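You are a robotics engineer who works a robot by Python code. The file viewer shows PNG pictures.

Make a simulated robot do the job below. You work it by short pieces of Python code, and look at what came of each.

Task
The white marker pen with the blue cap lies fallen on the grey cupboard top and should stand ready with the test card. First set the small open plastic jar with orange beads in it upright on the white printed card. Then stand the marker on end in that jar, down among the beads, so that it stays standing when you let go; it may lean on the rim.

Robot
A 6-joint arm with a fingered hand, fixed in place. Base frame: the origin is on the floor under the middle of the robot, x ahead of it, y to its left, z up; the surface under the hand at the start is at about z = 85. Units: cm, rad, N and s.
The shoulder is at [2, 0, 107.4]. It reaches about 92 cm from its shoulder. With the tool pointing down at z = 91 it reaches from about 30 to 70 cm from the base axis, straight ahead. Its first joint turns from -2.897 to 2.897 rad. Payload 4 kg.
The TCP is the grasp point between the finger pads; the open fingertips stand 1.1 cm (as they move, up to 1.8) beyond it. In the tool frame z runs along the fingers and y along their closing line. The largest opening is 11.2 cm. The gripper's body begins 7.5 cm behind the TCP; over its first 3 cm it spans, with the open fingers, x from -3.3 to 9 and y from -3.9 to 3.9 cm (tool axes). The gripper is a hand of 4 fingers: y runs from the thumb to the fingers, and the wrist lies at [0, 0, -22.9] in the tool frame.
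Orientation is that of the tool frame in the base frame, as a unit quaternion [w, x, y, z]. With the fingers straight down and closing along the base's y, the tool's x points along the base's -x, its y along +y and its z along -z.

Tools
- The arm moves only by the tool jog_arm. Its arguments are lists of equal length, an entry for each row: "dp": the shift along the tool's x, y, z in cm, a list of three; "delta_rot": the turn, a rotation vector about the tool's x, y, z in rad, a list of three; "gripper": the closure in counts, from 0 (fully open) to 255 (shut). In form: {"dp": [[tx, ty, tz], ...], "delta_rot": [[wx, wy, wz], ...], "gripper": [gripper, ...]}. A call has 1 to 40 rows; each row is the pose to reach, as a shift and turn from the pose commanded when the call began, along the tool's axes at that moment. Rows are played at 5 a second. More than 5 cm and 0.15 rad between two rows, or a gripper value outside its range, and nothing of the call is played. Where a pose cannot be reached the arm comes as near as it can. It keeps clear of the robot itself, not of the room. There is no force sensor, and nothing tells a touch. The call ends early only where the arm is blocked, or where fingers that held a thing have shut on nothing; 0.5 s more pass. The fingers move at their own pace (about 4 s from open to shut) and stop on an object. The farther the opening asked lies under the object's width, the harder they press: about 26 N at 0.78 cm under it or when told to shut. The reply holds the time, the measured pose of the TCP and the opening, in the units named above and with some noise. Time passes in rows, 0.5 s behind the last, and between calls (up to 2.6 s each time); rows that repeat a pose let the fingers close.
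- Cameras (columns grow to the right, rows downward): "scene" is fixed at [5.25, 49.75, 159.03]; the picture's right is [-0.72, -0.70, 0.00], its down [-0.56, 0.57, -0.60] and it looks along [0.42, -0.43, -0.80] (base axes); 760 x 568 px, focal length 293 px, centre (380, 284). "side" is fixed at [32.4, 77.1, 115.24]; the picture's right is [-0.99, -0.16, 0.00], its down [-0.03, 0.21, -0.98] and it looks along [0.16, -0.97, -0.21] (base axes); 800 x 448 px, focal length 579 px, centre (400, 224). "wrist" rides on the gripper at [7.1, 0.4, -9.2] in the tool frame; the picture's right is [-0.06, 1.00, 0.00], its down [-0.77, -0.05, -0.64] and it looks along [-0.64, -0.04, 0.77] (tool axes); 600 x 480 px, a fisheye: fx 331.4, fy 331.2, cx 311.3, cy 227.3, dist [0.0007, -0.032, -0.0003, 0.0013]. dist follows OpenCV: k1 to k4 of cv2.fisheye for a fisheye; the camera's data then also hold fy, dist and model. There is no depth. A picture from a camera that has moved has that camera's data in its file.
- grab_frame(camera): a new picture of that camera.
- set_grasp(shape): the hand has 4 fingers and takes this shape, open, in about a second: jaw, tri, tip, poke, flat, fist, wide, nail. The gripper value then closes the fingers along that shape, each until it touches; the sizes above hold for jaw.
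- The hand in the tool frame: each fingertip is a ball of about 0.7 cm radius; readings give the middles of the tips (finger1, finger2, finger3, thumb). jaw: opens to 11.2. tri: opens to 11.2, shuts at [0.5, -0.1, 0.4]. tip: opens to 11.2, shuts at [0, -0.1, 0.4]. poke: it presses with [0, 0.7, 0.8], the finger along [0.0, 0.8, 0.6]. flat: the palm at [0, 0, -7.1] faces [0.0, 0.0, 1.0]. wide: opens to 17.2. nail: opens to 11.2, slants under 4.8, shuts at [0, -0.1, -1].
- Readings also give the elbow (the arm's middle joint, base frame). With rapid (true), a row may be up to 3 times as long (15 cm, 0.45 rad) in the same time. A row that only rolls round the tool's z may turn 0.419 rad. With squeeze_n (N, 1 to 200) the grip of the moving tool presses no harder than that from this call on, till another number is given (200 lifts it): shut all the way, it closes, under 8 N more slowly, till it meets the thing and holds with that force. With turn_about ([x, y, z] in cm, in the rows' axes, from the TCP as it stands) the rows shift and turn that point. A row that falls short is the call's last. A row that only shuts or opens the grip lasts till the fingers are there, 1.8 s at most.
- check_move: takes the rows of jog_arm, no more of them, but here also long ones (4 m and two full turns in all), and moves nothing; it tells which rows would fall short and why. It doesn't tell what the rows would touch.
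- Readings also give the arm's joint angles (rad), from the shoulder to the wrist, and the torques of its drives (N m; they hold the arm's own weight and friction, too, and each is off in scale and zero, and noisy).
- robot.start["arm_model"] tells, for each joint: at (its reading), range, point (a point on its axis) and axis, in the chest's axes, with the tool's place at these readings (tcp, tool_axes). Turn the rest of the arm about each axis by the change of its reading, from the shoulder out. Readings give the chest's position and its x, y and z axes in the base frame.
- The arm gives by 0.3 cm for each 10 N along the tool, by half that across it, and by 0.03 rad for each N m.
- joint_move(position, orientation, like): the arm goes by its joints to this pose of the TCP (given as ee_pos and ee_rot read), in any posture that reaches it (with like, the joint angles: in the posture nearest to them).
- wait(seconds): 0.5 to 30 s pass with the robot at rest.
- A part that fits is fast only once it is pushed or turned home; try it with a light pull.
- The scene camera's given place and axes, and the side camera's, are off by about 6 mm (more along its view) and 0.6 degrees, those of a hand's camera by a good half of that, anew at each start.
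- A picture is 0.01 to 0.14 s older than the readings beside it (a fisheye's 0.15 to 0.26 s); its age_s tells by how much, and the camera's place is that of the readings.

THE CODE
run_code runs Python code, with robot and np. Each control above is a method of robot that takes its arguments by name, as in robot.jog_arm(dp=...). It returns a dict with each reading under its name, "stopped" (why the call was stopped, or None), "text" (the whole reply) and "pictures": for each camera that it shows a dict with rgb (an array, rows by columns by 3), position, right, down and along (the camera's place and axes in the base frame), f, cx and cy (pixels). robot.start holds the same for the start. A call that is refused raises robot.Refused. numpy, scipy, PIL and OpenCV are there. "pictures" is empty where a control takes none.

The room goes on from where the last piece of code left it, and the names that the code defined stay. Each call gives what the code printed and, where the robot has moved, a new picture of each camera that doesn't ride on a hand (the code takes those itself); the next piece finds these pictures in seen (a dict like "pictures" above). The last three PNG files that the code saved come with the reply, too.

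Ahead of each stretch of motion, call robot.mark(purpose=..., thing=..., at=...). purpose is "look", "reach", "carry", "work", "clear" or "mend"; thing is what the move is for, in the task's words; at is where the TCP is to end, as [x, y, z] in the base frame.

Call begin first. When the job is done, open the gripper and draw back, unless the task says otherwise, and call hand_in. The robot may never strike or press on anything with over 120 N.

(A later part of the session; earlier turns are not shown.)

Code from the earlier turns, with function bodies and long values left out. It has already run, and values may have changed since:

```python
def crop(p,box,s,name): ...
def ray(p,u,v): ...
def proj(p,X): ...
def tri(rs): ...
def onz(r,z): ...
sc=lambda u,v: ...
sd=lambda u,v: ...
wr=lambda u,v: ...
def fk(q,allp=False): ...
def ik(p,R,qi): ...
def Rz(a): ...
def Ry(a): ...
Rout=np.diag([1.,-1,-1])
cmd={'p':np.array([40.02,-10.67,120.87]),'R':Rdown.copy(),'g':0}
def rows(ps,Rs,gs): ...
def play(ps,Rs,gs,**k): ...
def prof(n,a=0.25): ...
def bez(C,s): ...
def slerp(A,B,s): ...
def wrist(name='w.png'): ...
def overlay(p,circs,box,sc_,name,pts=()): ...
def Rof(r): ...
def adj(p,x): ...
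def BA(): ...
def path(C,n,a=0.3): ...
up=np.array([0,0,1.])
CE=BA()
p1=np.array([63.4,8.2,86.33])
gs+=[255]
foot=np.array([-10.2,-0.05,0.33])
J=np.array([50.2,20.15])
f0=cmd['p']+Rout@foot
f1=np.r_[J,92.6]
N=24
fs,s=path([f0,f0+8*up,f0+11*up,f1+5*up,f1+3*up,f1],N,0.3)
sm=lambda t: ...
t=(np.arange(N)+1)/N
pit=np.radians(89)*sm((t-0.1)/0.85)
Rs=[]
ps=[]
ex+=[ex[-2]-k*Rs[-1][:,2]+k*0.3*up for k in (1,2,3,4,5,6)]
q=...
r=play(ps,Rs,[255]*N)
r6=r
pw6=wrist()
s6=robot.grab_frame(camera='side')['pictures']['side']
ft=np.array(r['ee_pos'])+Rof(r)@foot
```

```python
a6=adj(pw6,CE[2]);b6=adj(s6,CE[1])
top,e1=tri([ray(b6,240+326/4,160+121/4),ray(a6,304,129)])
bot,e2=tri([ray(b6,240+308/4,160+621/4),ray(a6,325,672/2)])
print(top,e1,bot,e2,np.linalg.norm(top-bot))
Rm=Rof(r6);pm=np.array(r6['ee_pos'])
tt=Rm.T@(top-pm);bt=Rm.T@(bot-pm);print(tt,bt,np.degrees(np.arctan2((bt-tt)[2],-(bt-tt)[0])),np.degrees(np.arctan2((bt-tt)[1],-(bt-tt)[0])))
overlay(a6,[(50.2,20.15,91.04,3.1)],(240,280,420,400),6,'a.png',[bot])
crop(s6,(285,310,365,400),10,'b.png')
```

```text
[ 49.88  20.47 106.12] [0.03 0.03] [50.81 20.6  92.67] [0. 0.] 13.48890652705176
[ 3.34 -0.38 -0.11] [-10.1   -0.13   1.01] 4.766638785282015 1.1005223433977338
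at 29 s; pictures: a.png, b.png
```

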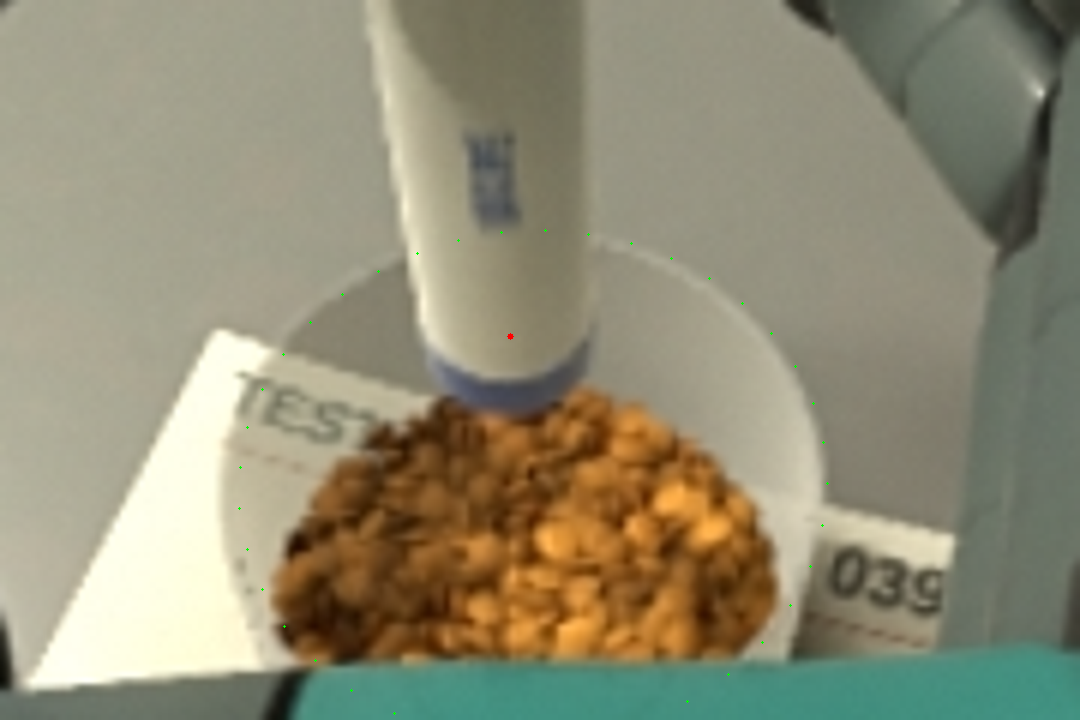

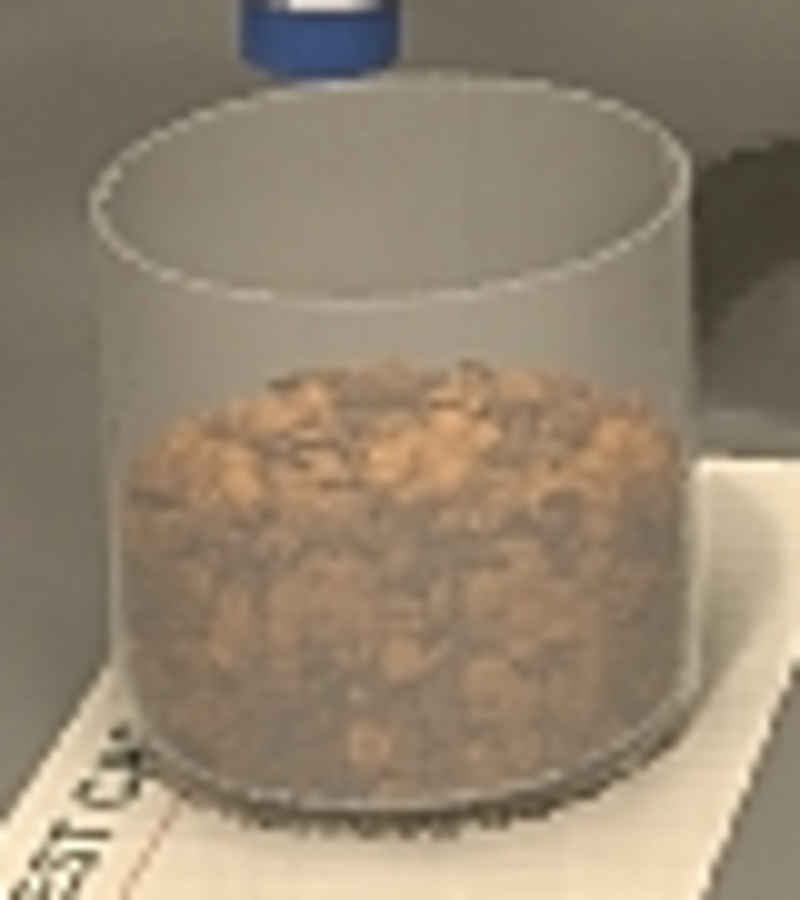

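```python
foot=bt.copy();J=np.array([50.15,20.2])
yaw=np.arctan2(J[1]-0.12,J[0]+0.05-2)
R1=Rz(yaw)@Ry(-np.radians(85.2))@Rout
f0=cmd['p']+cmd['R']@foot
zs=[92.45,92.0,91.3,90.5,89.7,89.0,88.5,88.1,87.75,87.4,87.1,86.8,86.55,86.4]
w_=sm((np.arange(len(zs))+1)/6)
Rs=slerp(cmd['R'],R1,w_)
ps=[np.r_[f0[:2]+(J-f0[:2])*a,z]-R@foot for a,z,R in zip(w_,zs,Rs)]
print(robot.check_move(**rows(ps,Rs,[255]*len(ps)))['text'])
robot.mark(purpose='carry',thing='white marker pen with the blue cap',at=(ps[-1]-0.8*up).tolist())
r=play(ps,Rs,[255]*len(ps)); r7=r
pw7=wrist()
s7=robot.grab_frame(camera='side')['pictures']['side']
W=lambda r,t:np.array(r['ee_pos'])+Rof(r)@t
overlay(adj(s7,CE[1]),[(50.2,20.15,91.04,3.1)],(250,220,420,420),5,'b.png',[W(r,bt),W(r,tt)])
```

```text
every row is in reach
fingertips at the last pose, as now bent (base frame): [[50.9, 19.2, 98.4], [50.9, 19.1, 96.5], [50.7, 19.1, 94.6], [49.6, 21.6, 96.5]]
time: 32.3
ee_pos: [50.06, 20.11, 96.73]
ee_rot: [-0.134, 0.72, 0.146, 0.666]
width: 1.64
shape: jaw
fingertips: [[1.84, 1.03, 0.34], [-0.03, 1.23, 0.46], [-1.91, 1.15, 0.3], [0.02, -1.6, 0.19]]
joint angles: [-0.396, 0.902, 0.0, 2.478, 0.005, -1.731, 1.574]
joint torques: [0.07, -16.21, -0.28, -0.82, -0.01, -0.62, -0.06]
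elbow: [32.34, 12.64, 128.61]
joints allow a turn about the tool's z of: [1.396, -4.538]
chest position: [-0.06, 0.08, 107.41]
chest axes: [[1.0, 0.0, 0.0], [0.0, 1.0, 0.0], [0.0, 0.0, 1.0]]
at 34 s; pictures: scene, side, w.png, b.png
```

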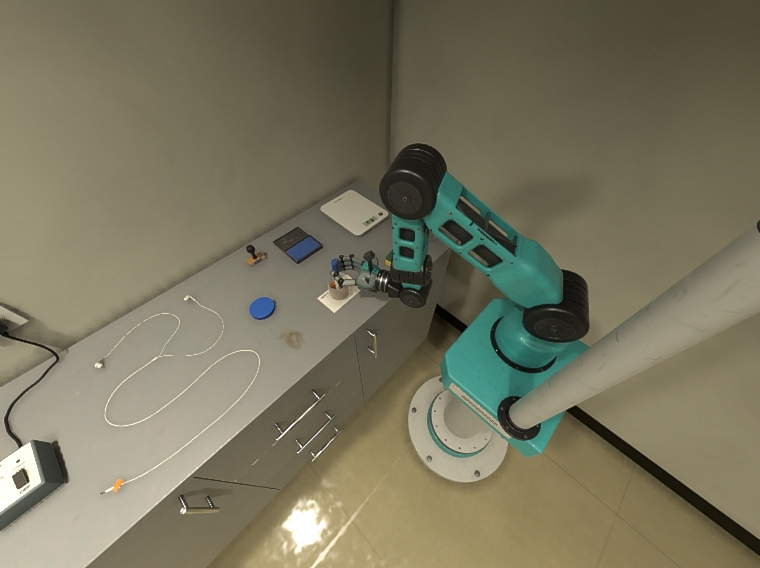

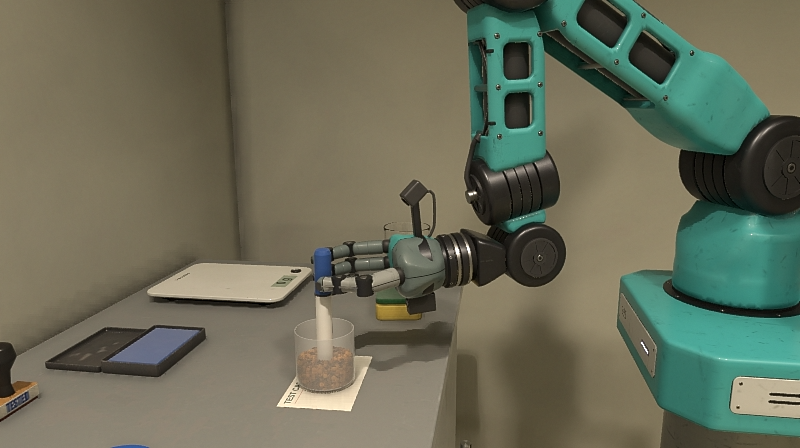

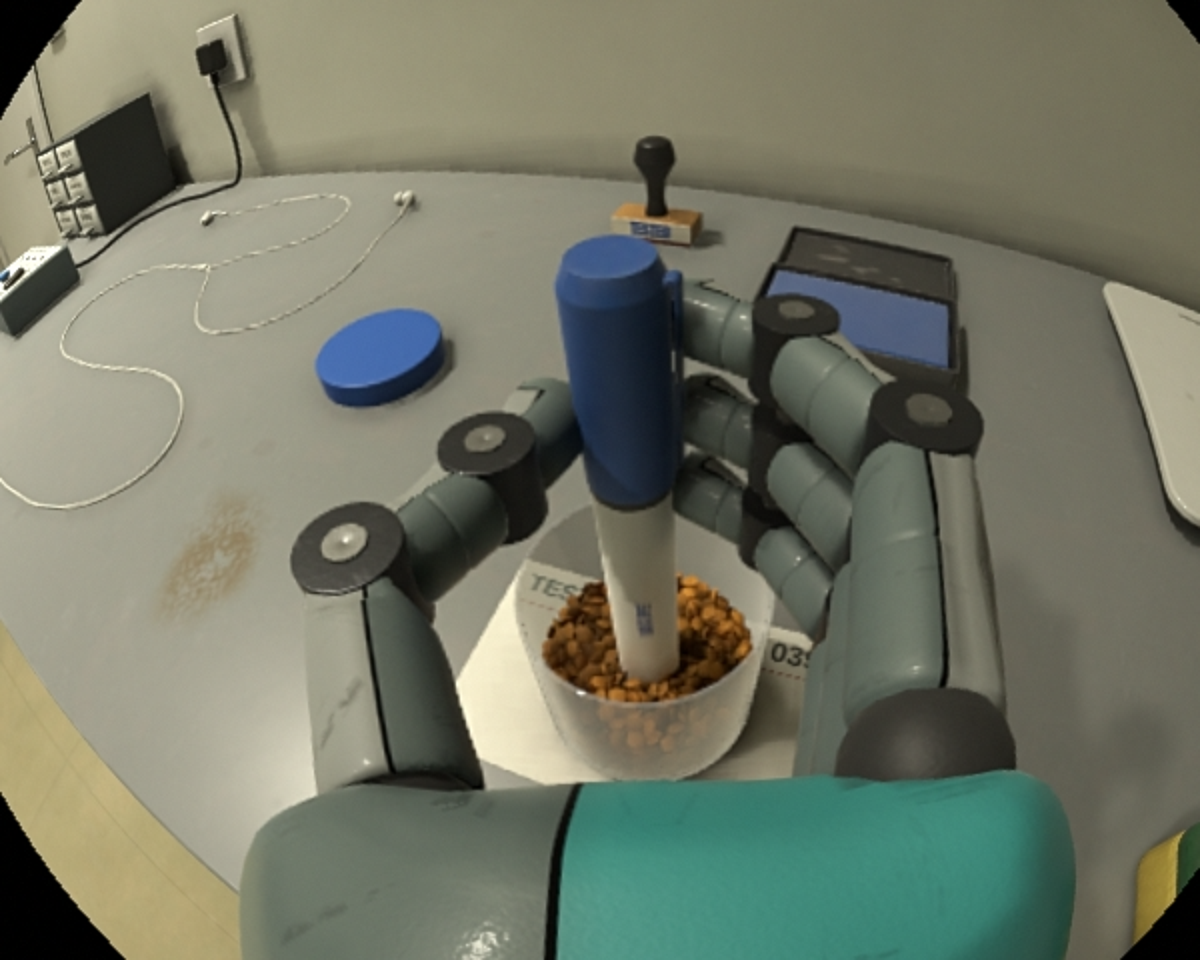

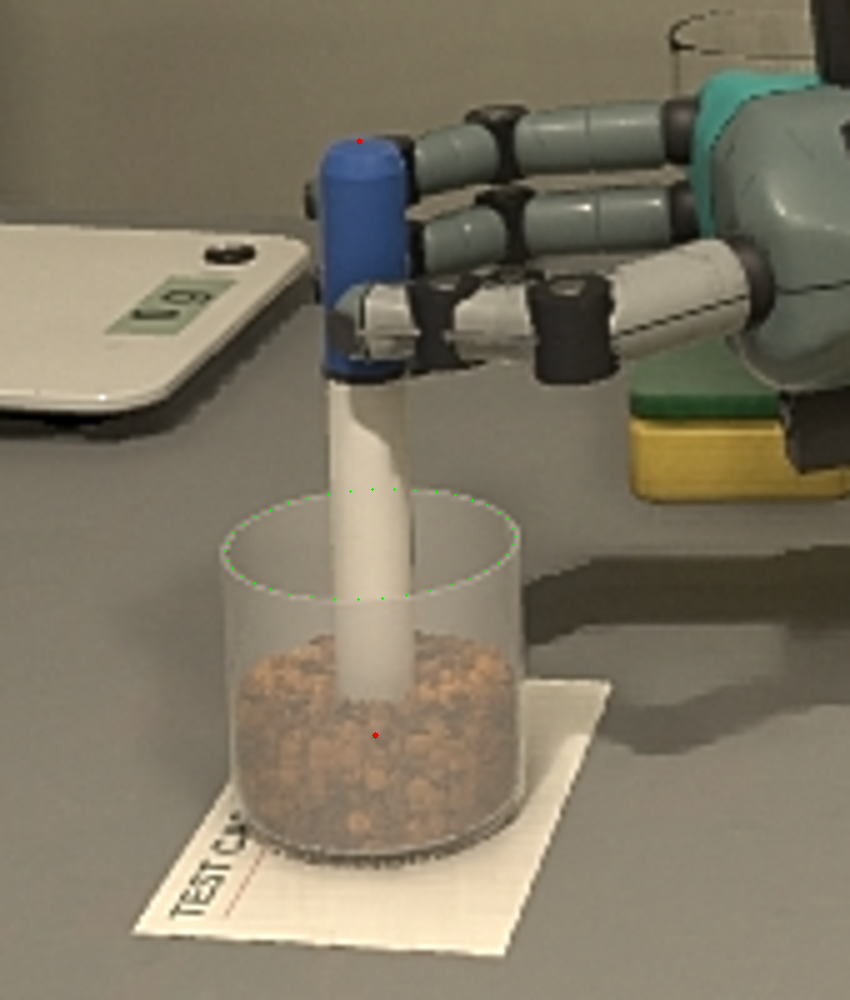

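```python
p0=cmd['p'].copy()
ps=[p0-d*up for d in (0.2,0.45,0.7,0.9,1.05,1.1)]
robot.mark(purpose='work',thing='white marker pen with the blue cap',at=ps[-1].tolist())
r=play(ps,[cmd['R']]*len(ps),[255]*len(ps)); r8=r
print(cmd['p'],W(r,bt),W(r,tt))
pw8=wrist()
s8=robot.grab_frame(camera='side')['pictures']['side']
overlay(adj(s8,CE[1]),[(50.2,20.15,91.04,3.1)],(250,220,420,420),5,'b.png',[W(r,bt),W(r,tt)])
```

```text
time: 36.0
ee_pos: [50.0, 20.09, 95.66]
ee_rot: [-0.134, 0.719, 0.145, 0.666]
width: 1.64
shape: jaw
fingertips: [[1.84, 1.03, 0.34], [-0.03, 1.23, 0.46], [-1.91, 1.15, 0.3], [0.02, -1.6, 0.19]]
joint angles: [-0.396, 0.935, 0.0, 2.47, 0.005, -1.756, 1.574]
joint torques: [-0.15, -15.17, -0.21, 0.26, 0.02, 0.36, -0.06]
elbow: [32.83, 12.58, 127.39]
joints allow a turn about the tool's z of: [1.396, -4.538]
chest position: [-0.07, 0.08, 107.41]
chest axes: [[1.0, 0.0, 0.0001], [0.0, 1.0, 0.0], [-0.0001, 0.0, 1.0]]
[50.05 20.02 95.45] [50.17 20.29 85.51] [49.98 20.5  99.  ]
at 38 s; pictures: scene, side, w.png, b.png
```

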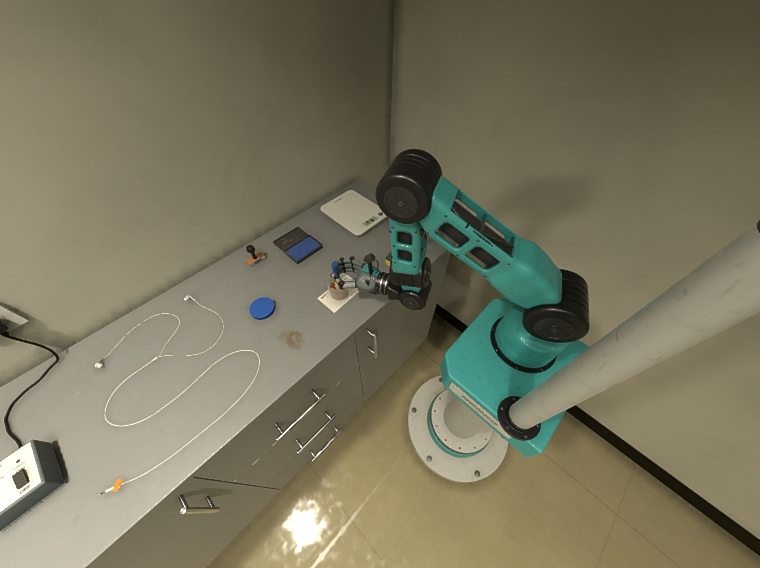

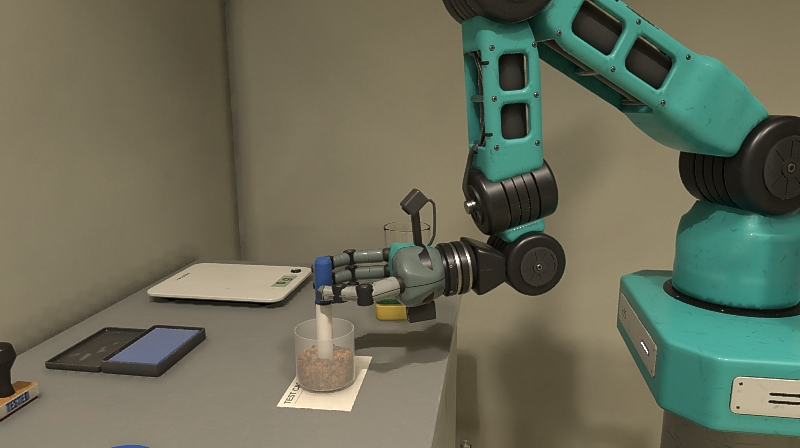

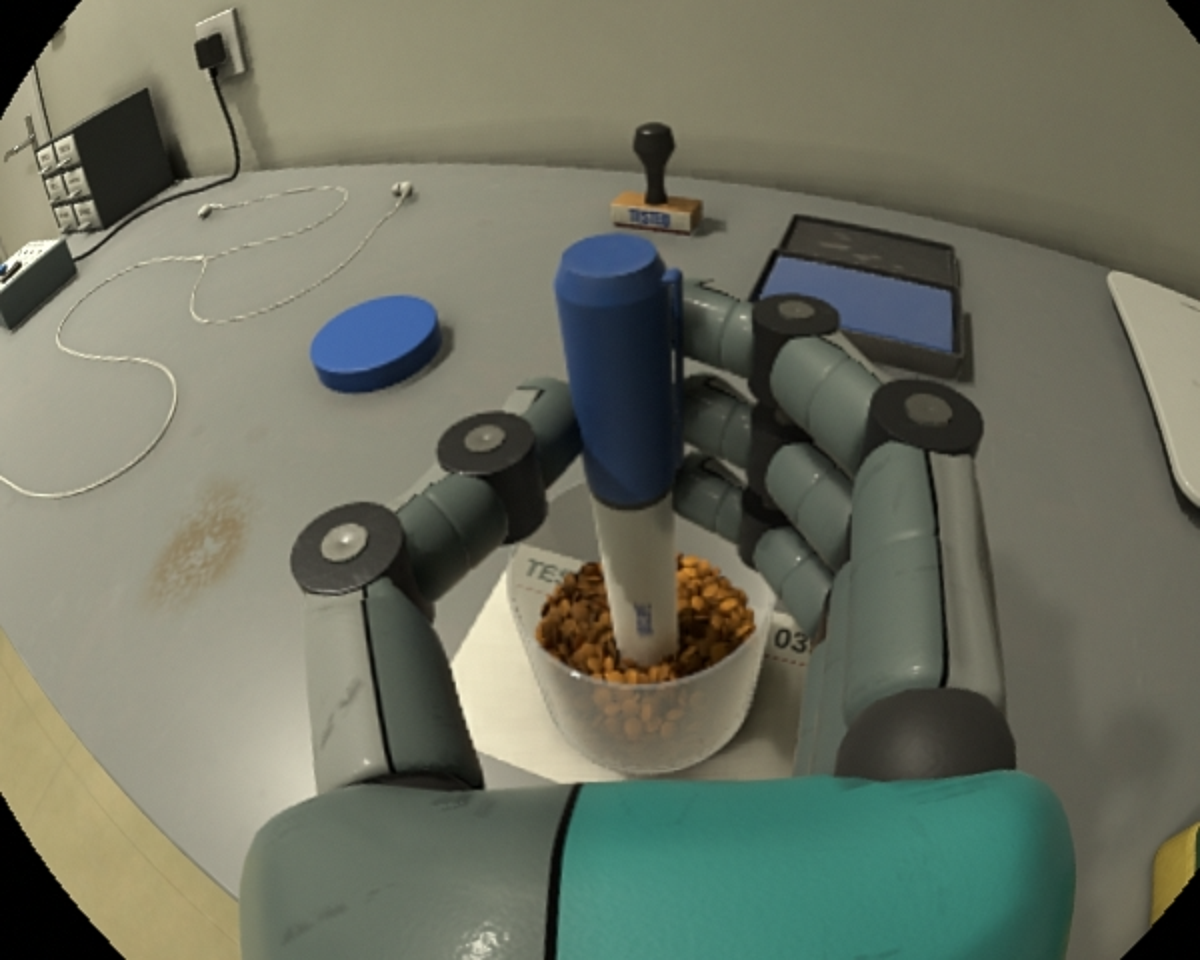

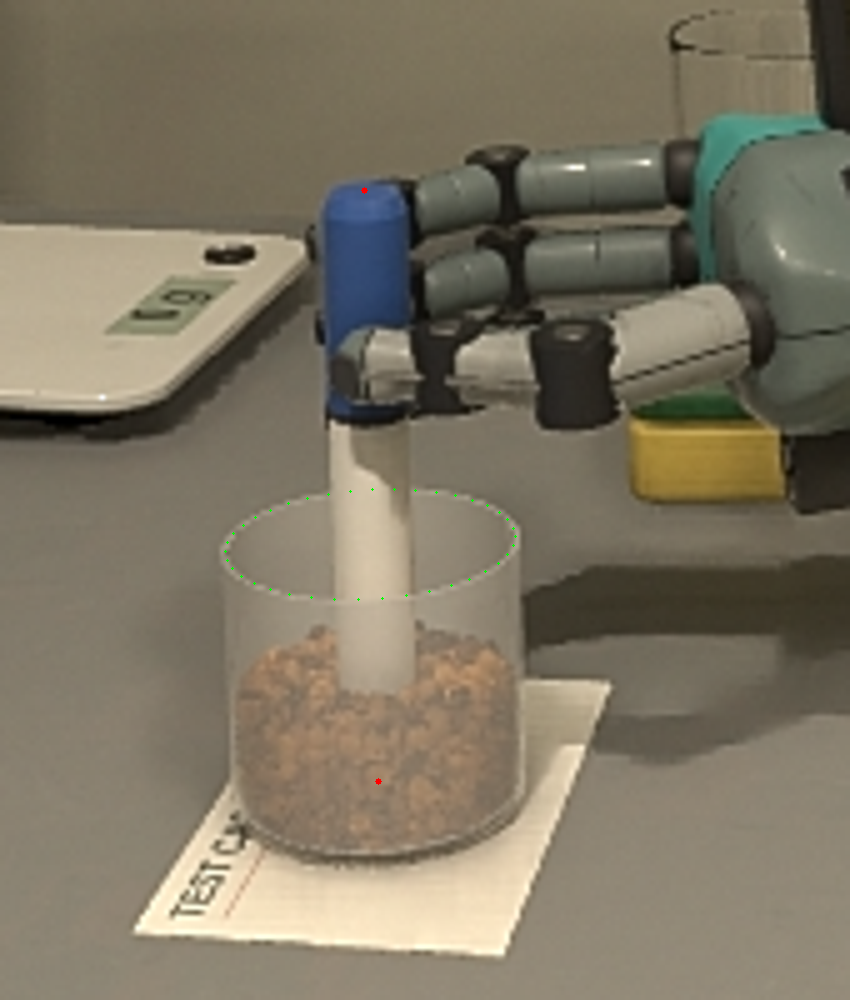

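```python
robot.mark(purpose='clear',thing='white marker pen with the blue cap',at=cmd['p'].tolist())
r=play([cmd['p'].copy()],[cmd['R']],[80]); r9=r
pw9=wrist()
s9=robot.grab_frame(camera='side')['pictures']['side']
overlay(adj(s9,CE[1]),[(50.2,20.15,91.04,3.1)],(250,220,420,420),5,'b.png',[W(r8,bt),W(r8,tt)])
```

```text
time: 40.6
ee_pos: [50.09, 20.1, 95.49]
ee_rot: [-0.134, 0.72, 0.146, 0.665]
width: 7.37
shape: jaw
fingertips: [[1.96, 4.51, 0.35], [0.03, 4.48, 0.45], [-1.87, 4.46, 0.38], [-0.02, -4.52, 0.29]]
joint angles: [-0.396, 0.939, 0.0, 2.468, 0.005, -1.758, 1.574]
joint torques: [-0.05, -17.51, -0.13, -0.57, 0.0, -0.88, -0.05]
elbow: [32.89, 12.9, 127.67]
joints allow a turn about the tool's z of: [1.396, -4.538]
chest position: [-0.06, 0.08, 107.41]
chest axes: [[1.0, 0.0, 0.0], [0.0, 1.0, 0.0], [0.0, 0.0, 1.0]]
at 41 s; pictures: scene, side, w.png, b.png
```

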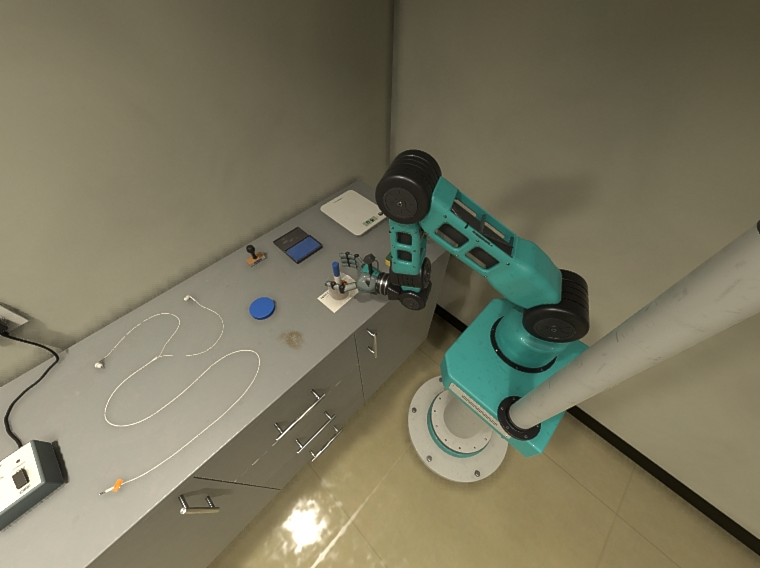

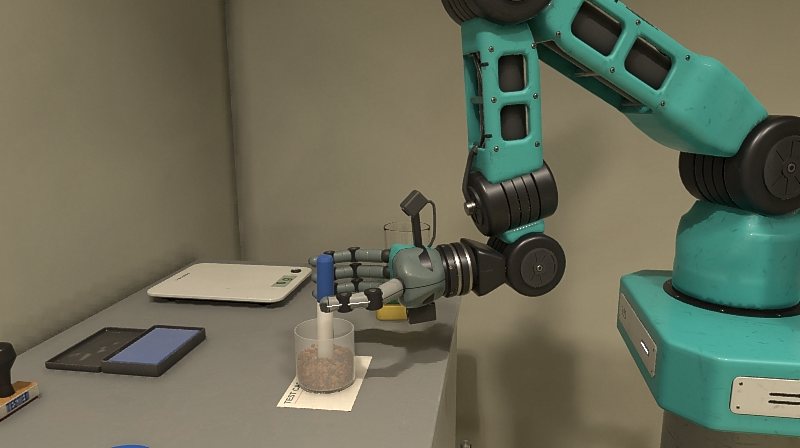

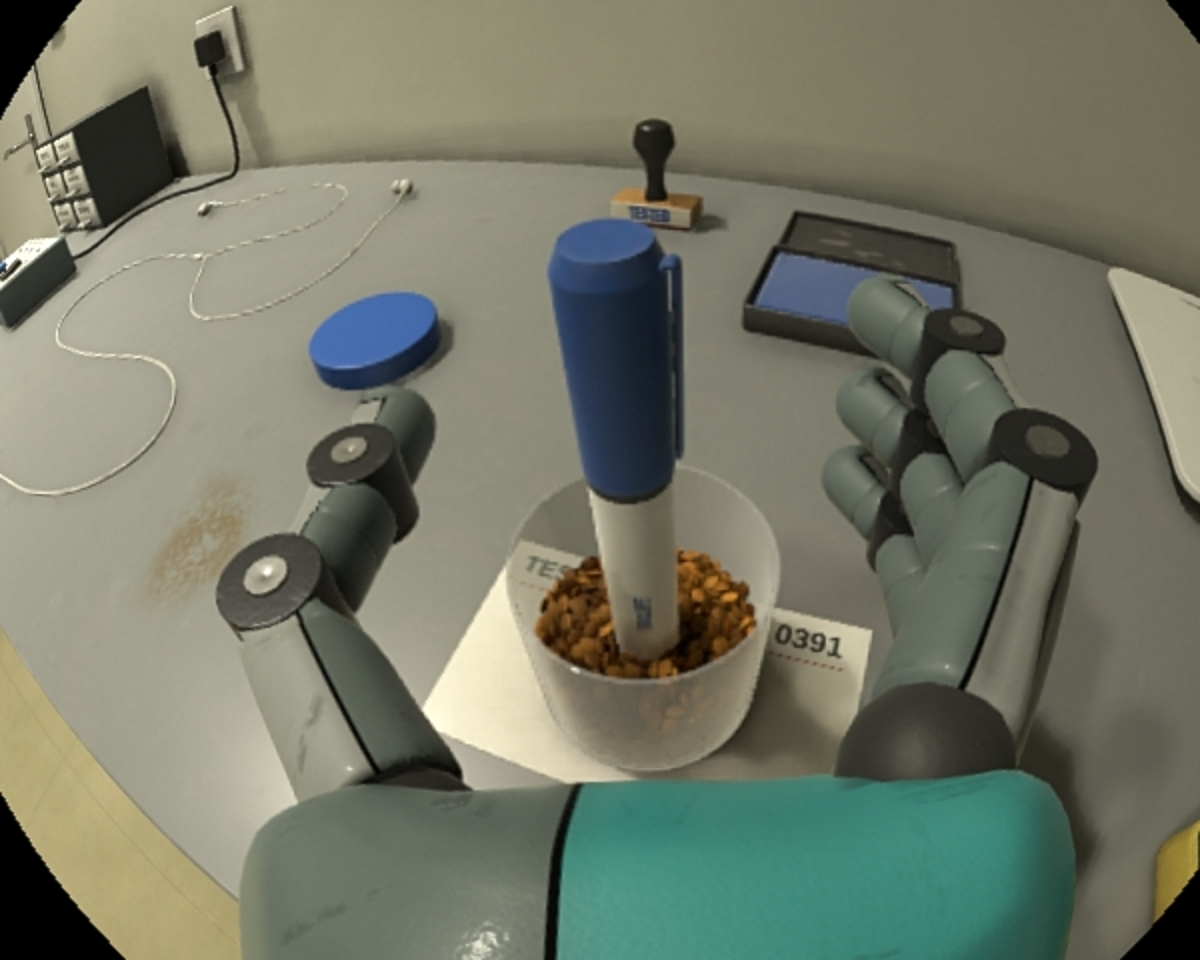

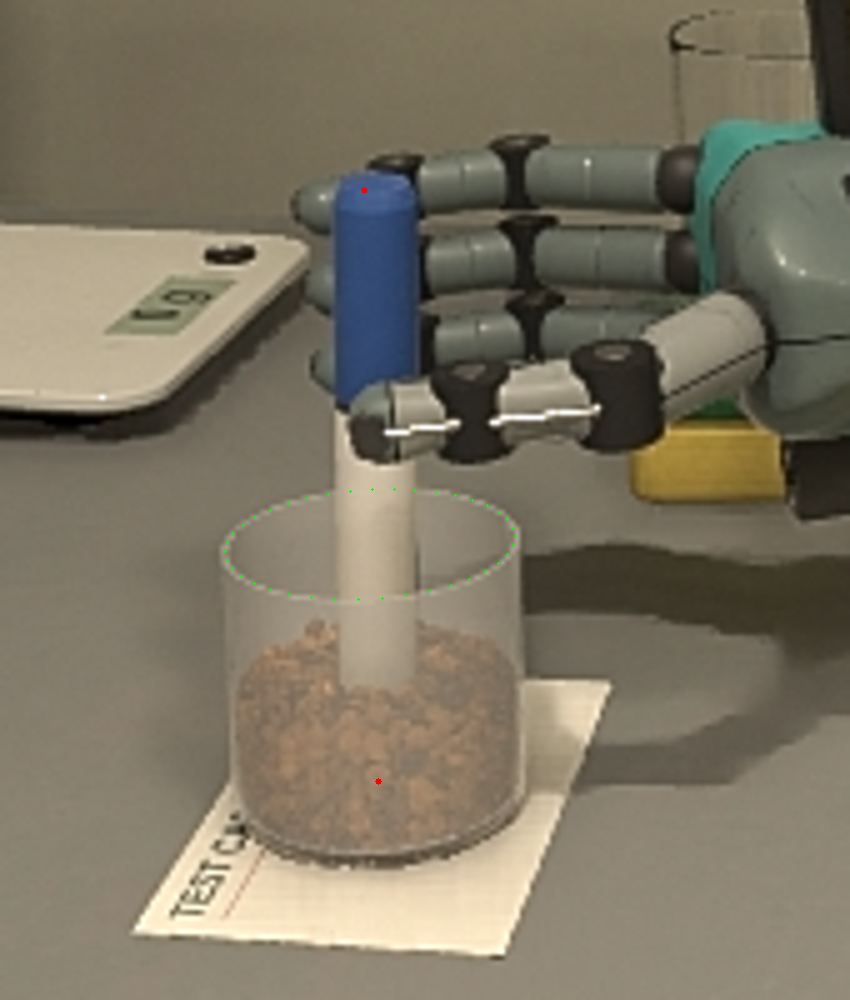

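```python
p0=cmd['p'].copy();rad=np.array([np.cos(yaw),np.sin(yaw),0])
p1=p0-6*rad+19*up
ps,s=path([p0,p0-1.5*rad+6*up,p1+3*rad-6*up,p1],14,0.35)
Rs=[Rz(yaw)@Ry(-np.radians(85.2-30*a))@Rout for a in s]
gs=80*(1-np.clip((np.arange(14)+1)/7,0,1))
q=np.array(r['joint angles']);ok=True
for p,R in zip(ps,Rs):
    q,e=ik(p,R,q);print(p,q,round(e,2));ok&=e<0.05
c=robot.check_move(**rows(ps,Rs,gs))['text'];print(c)
if ok and c.startswith('every'):
    robot.mark(purpose='clear',thing='white marker pen with the blue cap',at=p1.tolist())
    r=play(ps,Rs,gs)
    pw10=wrist()
    s10=robot.grab_frame(camera='side')['pictures']['side']
    overlay(adj(s10,CE[1]),[(50.2,20.15,91.04,3.1)],(250,220,420,420),5,'b.png',[W(r8,bt),W(r8,tt)])
```

```text
[50.   20.   95.66] [-0.39  0.92  0.    2.47 -0.   -1.74  1.57] 0.0
[49.85 19.94 96.32] [-0.39  0.89  0.    2.49 -0.   -1.7   1.57] 0.0
[49.6  19.83 97.4 ] [-0.39  0.83  0.    2.51 -0.   -1.63  1.57] 0.0
[49.26 19.69 98.93] [-0.39  0.75  0.    2.53 -0.   -1.53  1.57] 0.0
[ 48.81  19.5  100.88] [-0.39  0.64  0.    2.55 -0.   -1.39  1.57] 0.0
[ 48.3   19.29 103.  ] [-0.4   0.52  0.    2.56  0.   -1.21  1.57] 0.0
[ 47.75  19.06 105.12] [-0.4   0.4   0.    2.55  0.   -1.03  1.57] 0.0
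[ 47.16  18.82 107.21] [-0.4   0.29  0.    2.52  0.   -0.84  1.57] 0.0
[ 46.52  18.55 109.29] [-0.4   0.19  0.    2.49  0.   -0.65  1.57] 0.0
[ 45.86  18.27 111.18] [-0.4   0.11  0.    2.45  0.   -0.48  1.57] 0.0
[ 45.3   18.04 112.62] [-0.4   0.05  0.    2.42  0.   -0.35  1.57] 0.0
[ 44.87  17.86 113.64] [-0.4   0.02  0.    2.39  0.   -0.25  1.57] 0.0
[ 44.6   17.75 114.25] [-0.4  -0.    0.    2.37  0.   -0.2   1.57] 0.0
[ 44.51  17.71 114.45] [-0.4  -0.01  0.    2.37  0.   -0.18  1.57] 0.0
every row is in reach
fingertips at the last pose, as now bent (base frame): [[47.5, 14.1, 115.8], [46.5, 13.7, 114.2], [45.5, 13.3, 112.7], [43.0, 22.1, 114.3]]
time: 44.1
ee_pos: [44.4, 17.66, 114.46]
ee_rot: [-0.092, 0.868, 0.173, 0.456]
width: 11.14
shape: jaw
fingertips: [[1.95, 6.24, 0.33], [-0.06, 6.33, 0.42], [-1.98, 6.22, 0.47], [-0.05, -6.42, 0.27]]
joint angles: [-0.396, -0.009, 0.0, 2.374, 0.002, -0.19, 1.574]
joint torques: [0.43, -7.73, -0.17, -6.78, -0.11, -0.66, -0.12]
elbow: [5.24, 1.13, 146.51]
joints allow a turn about the tool's z of: [1.396, -4.538]
chest position: [-0.06, 0.08, 107.41]
chest axes: [[1.0, 0.0, 0.0], [0.0, 1.0, 0.0], [0.0, 0.0, 1.0]]
at 44 s; pictures: scene, side, w.png, b.png
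```

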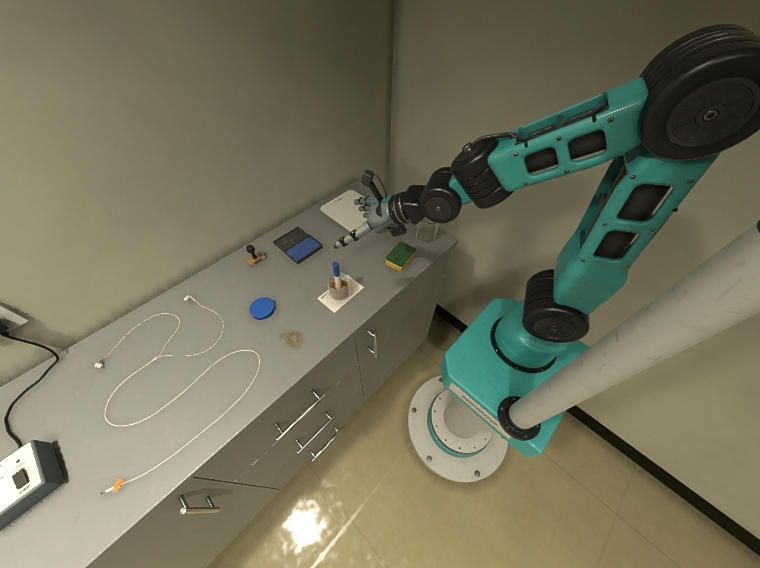

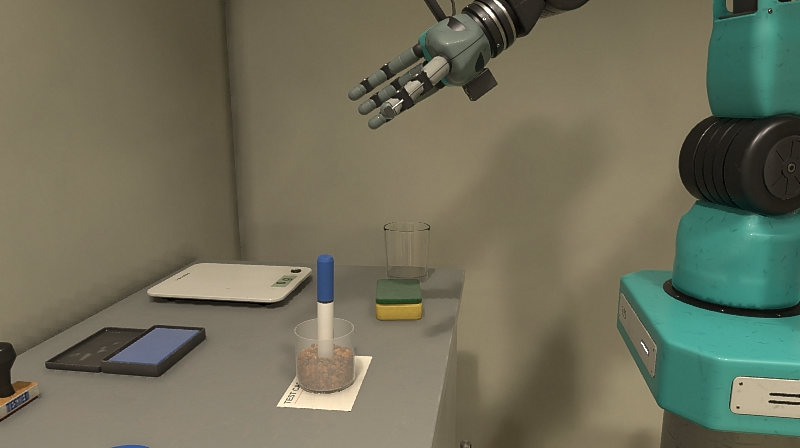

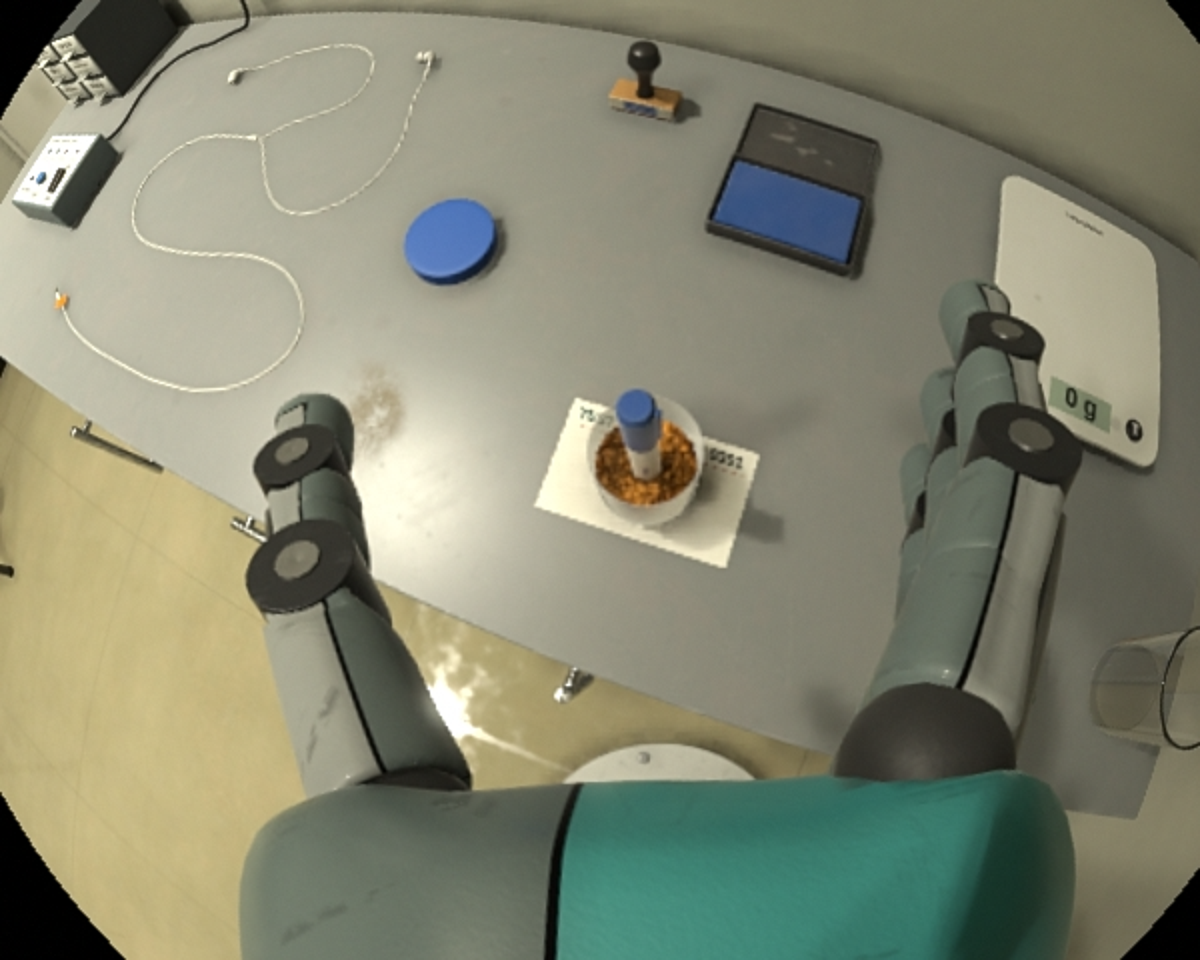

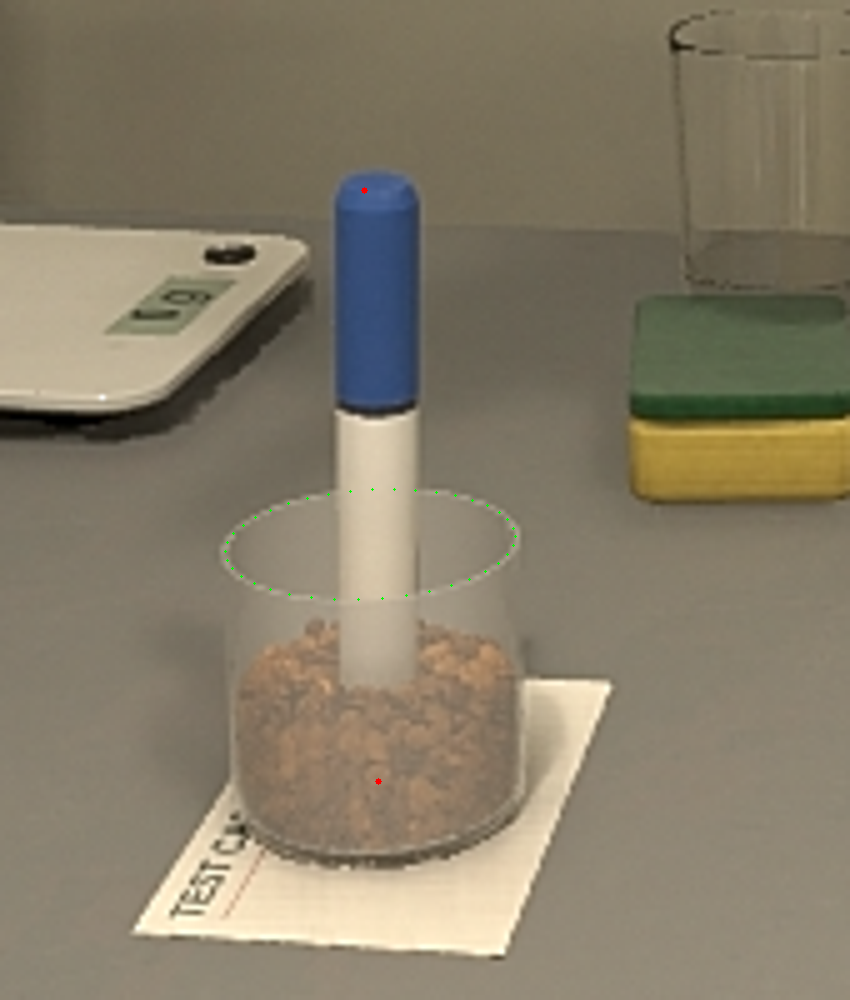

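Request:
hand_in()

```text
Handed in.
```

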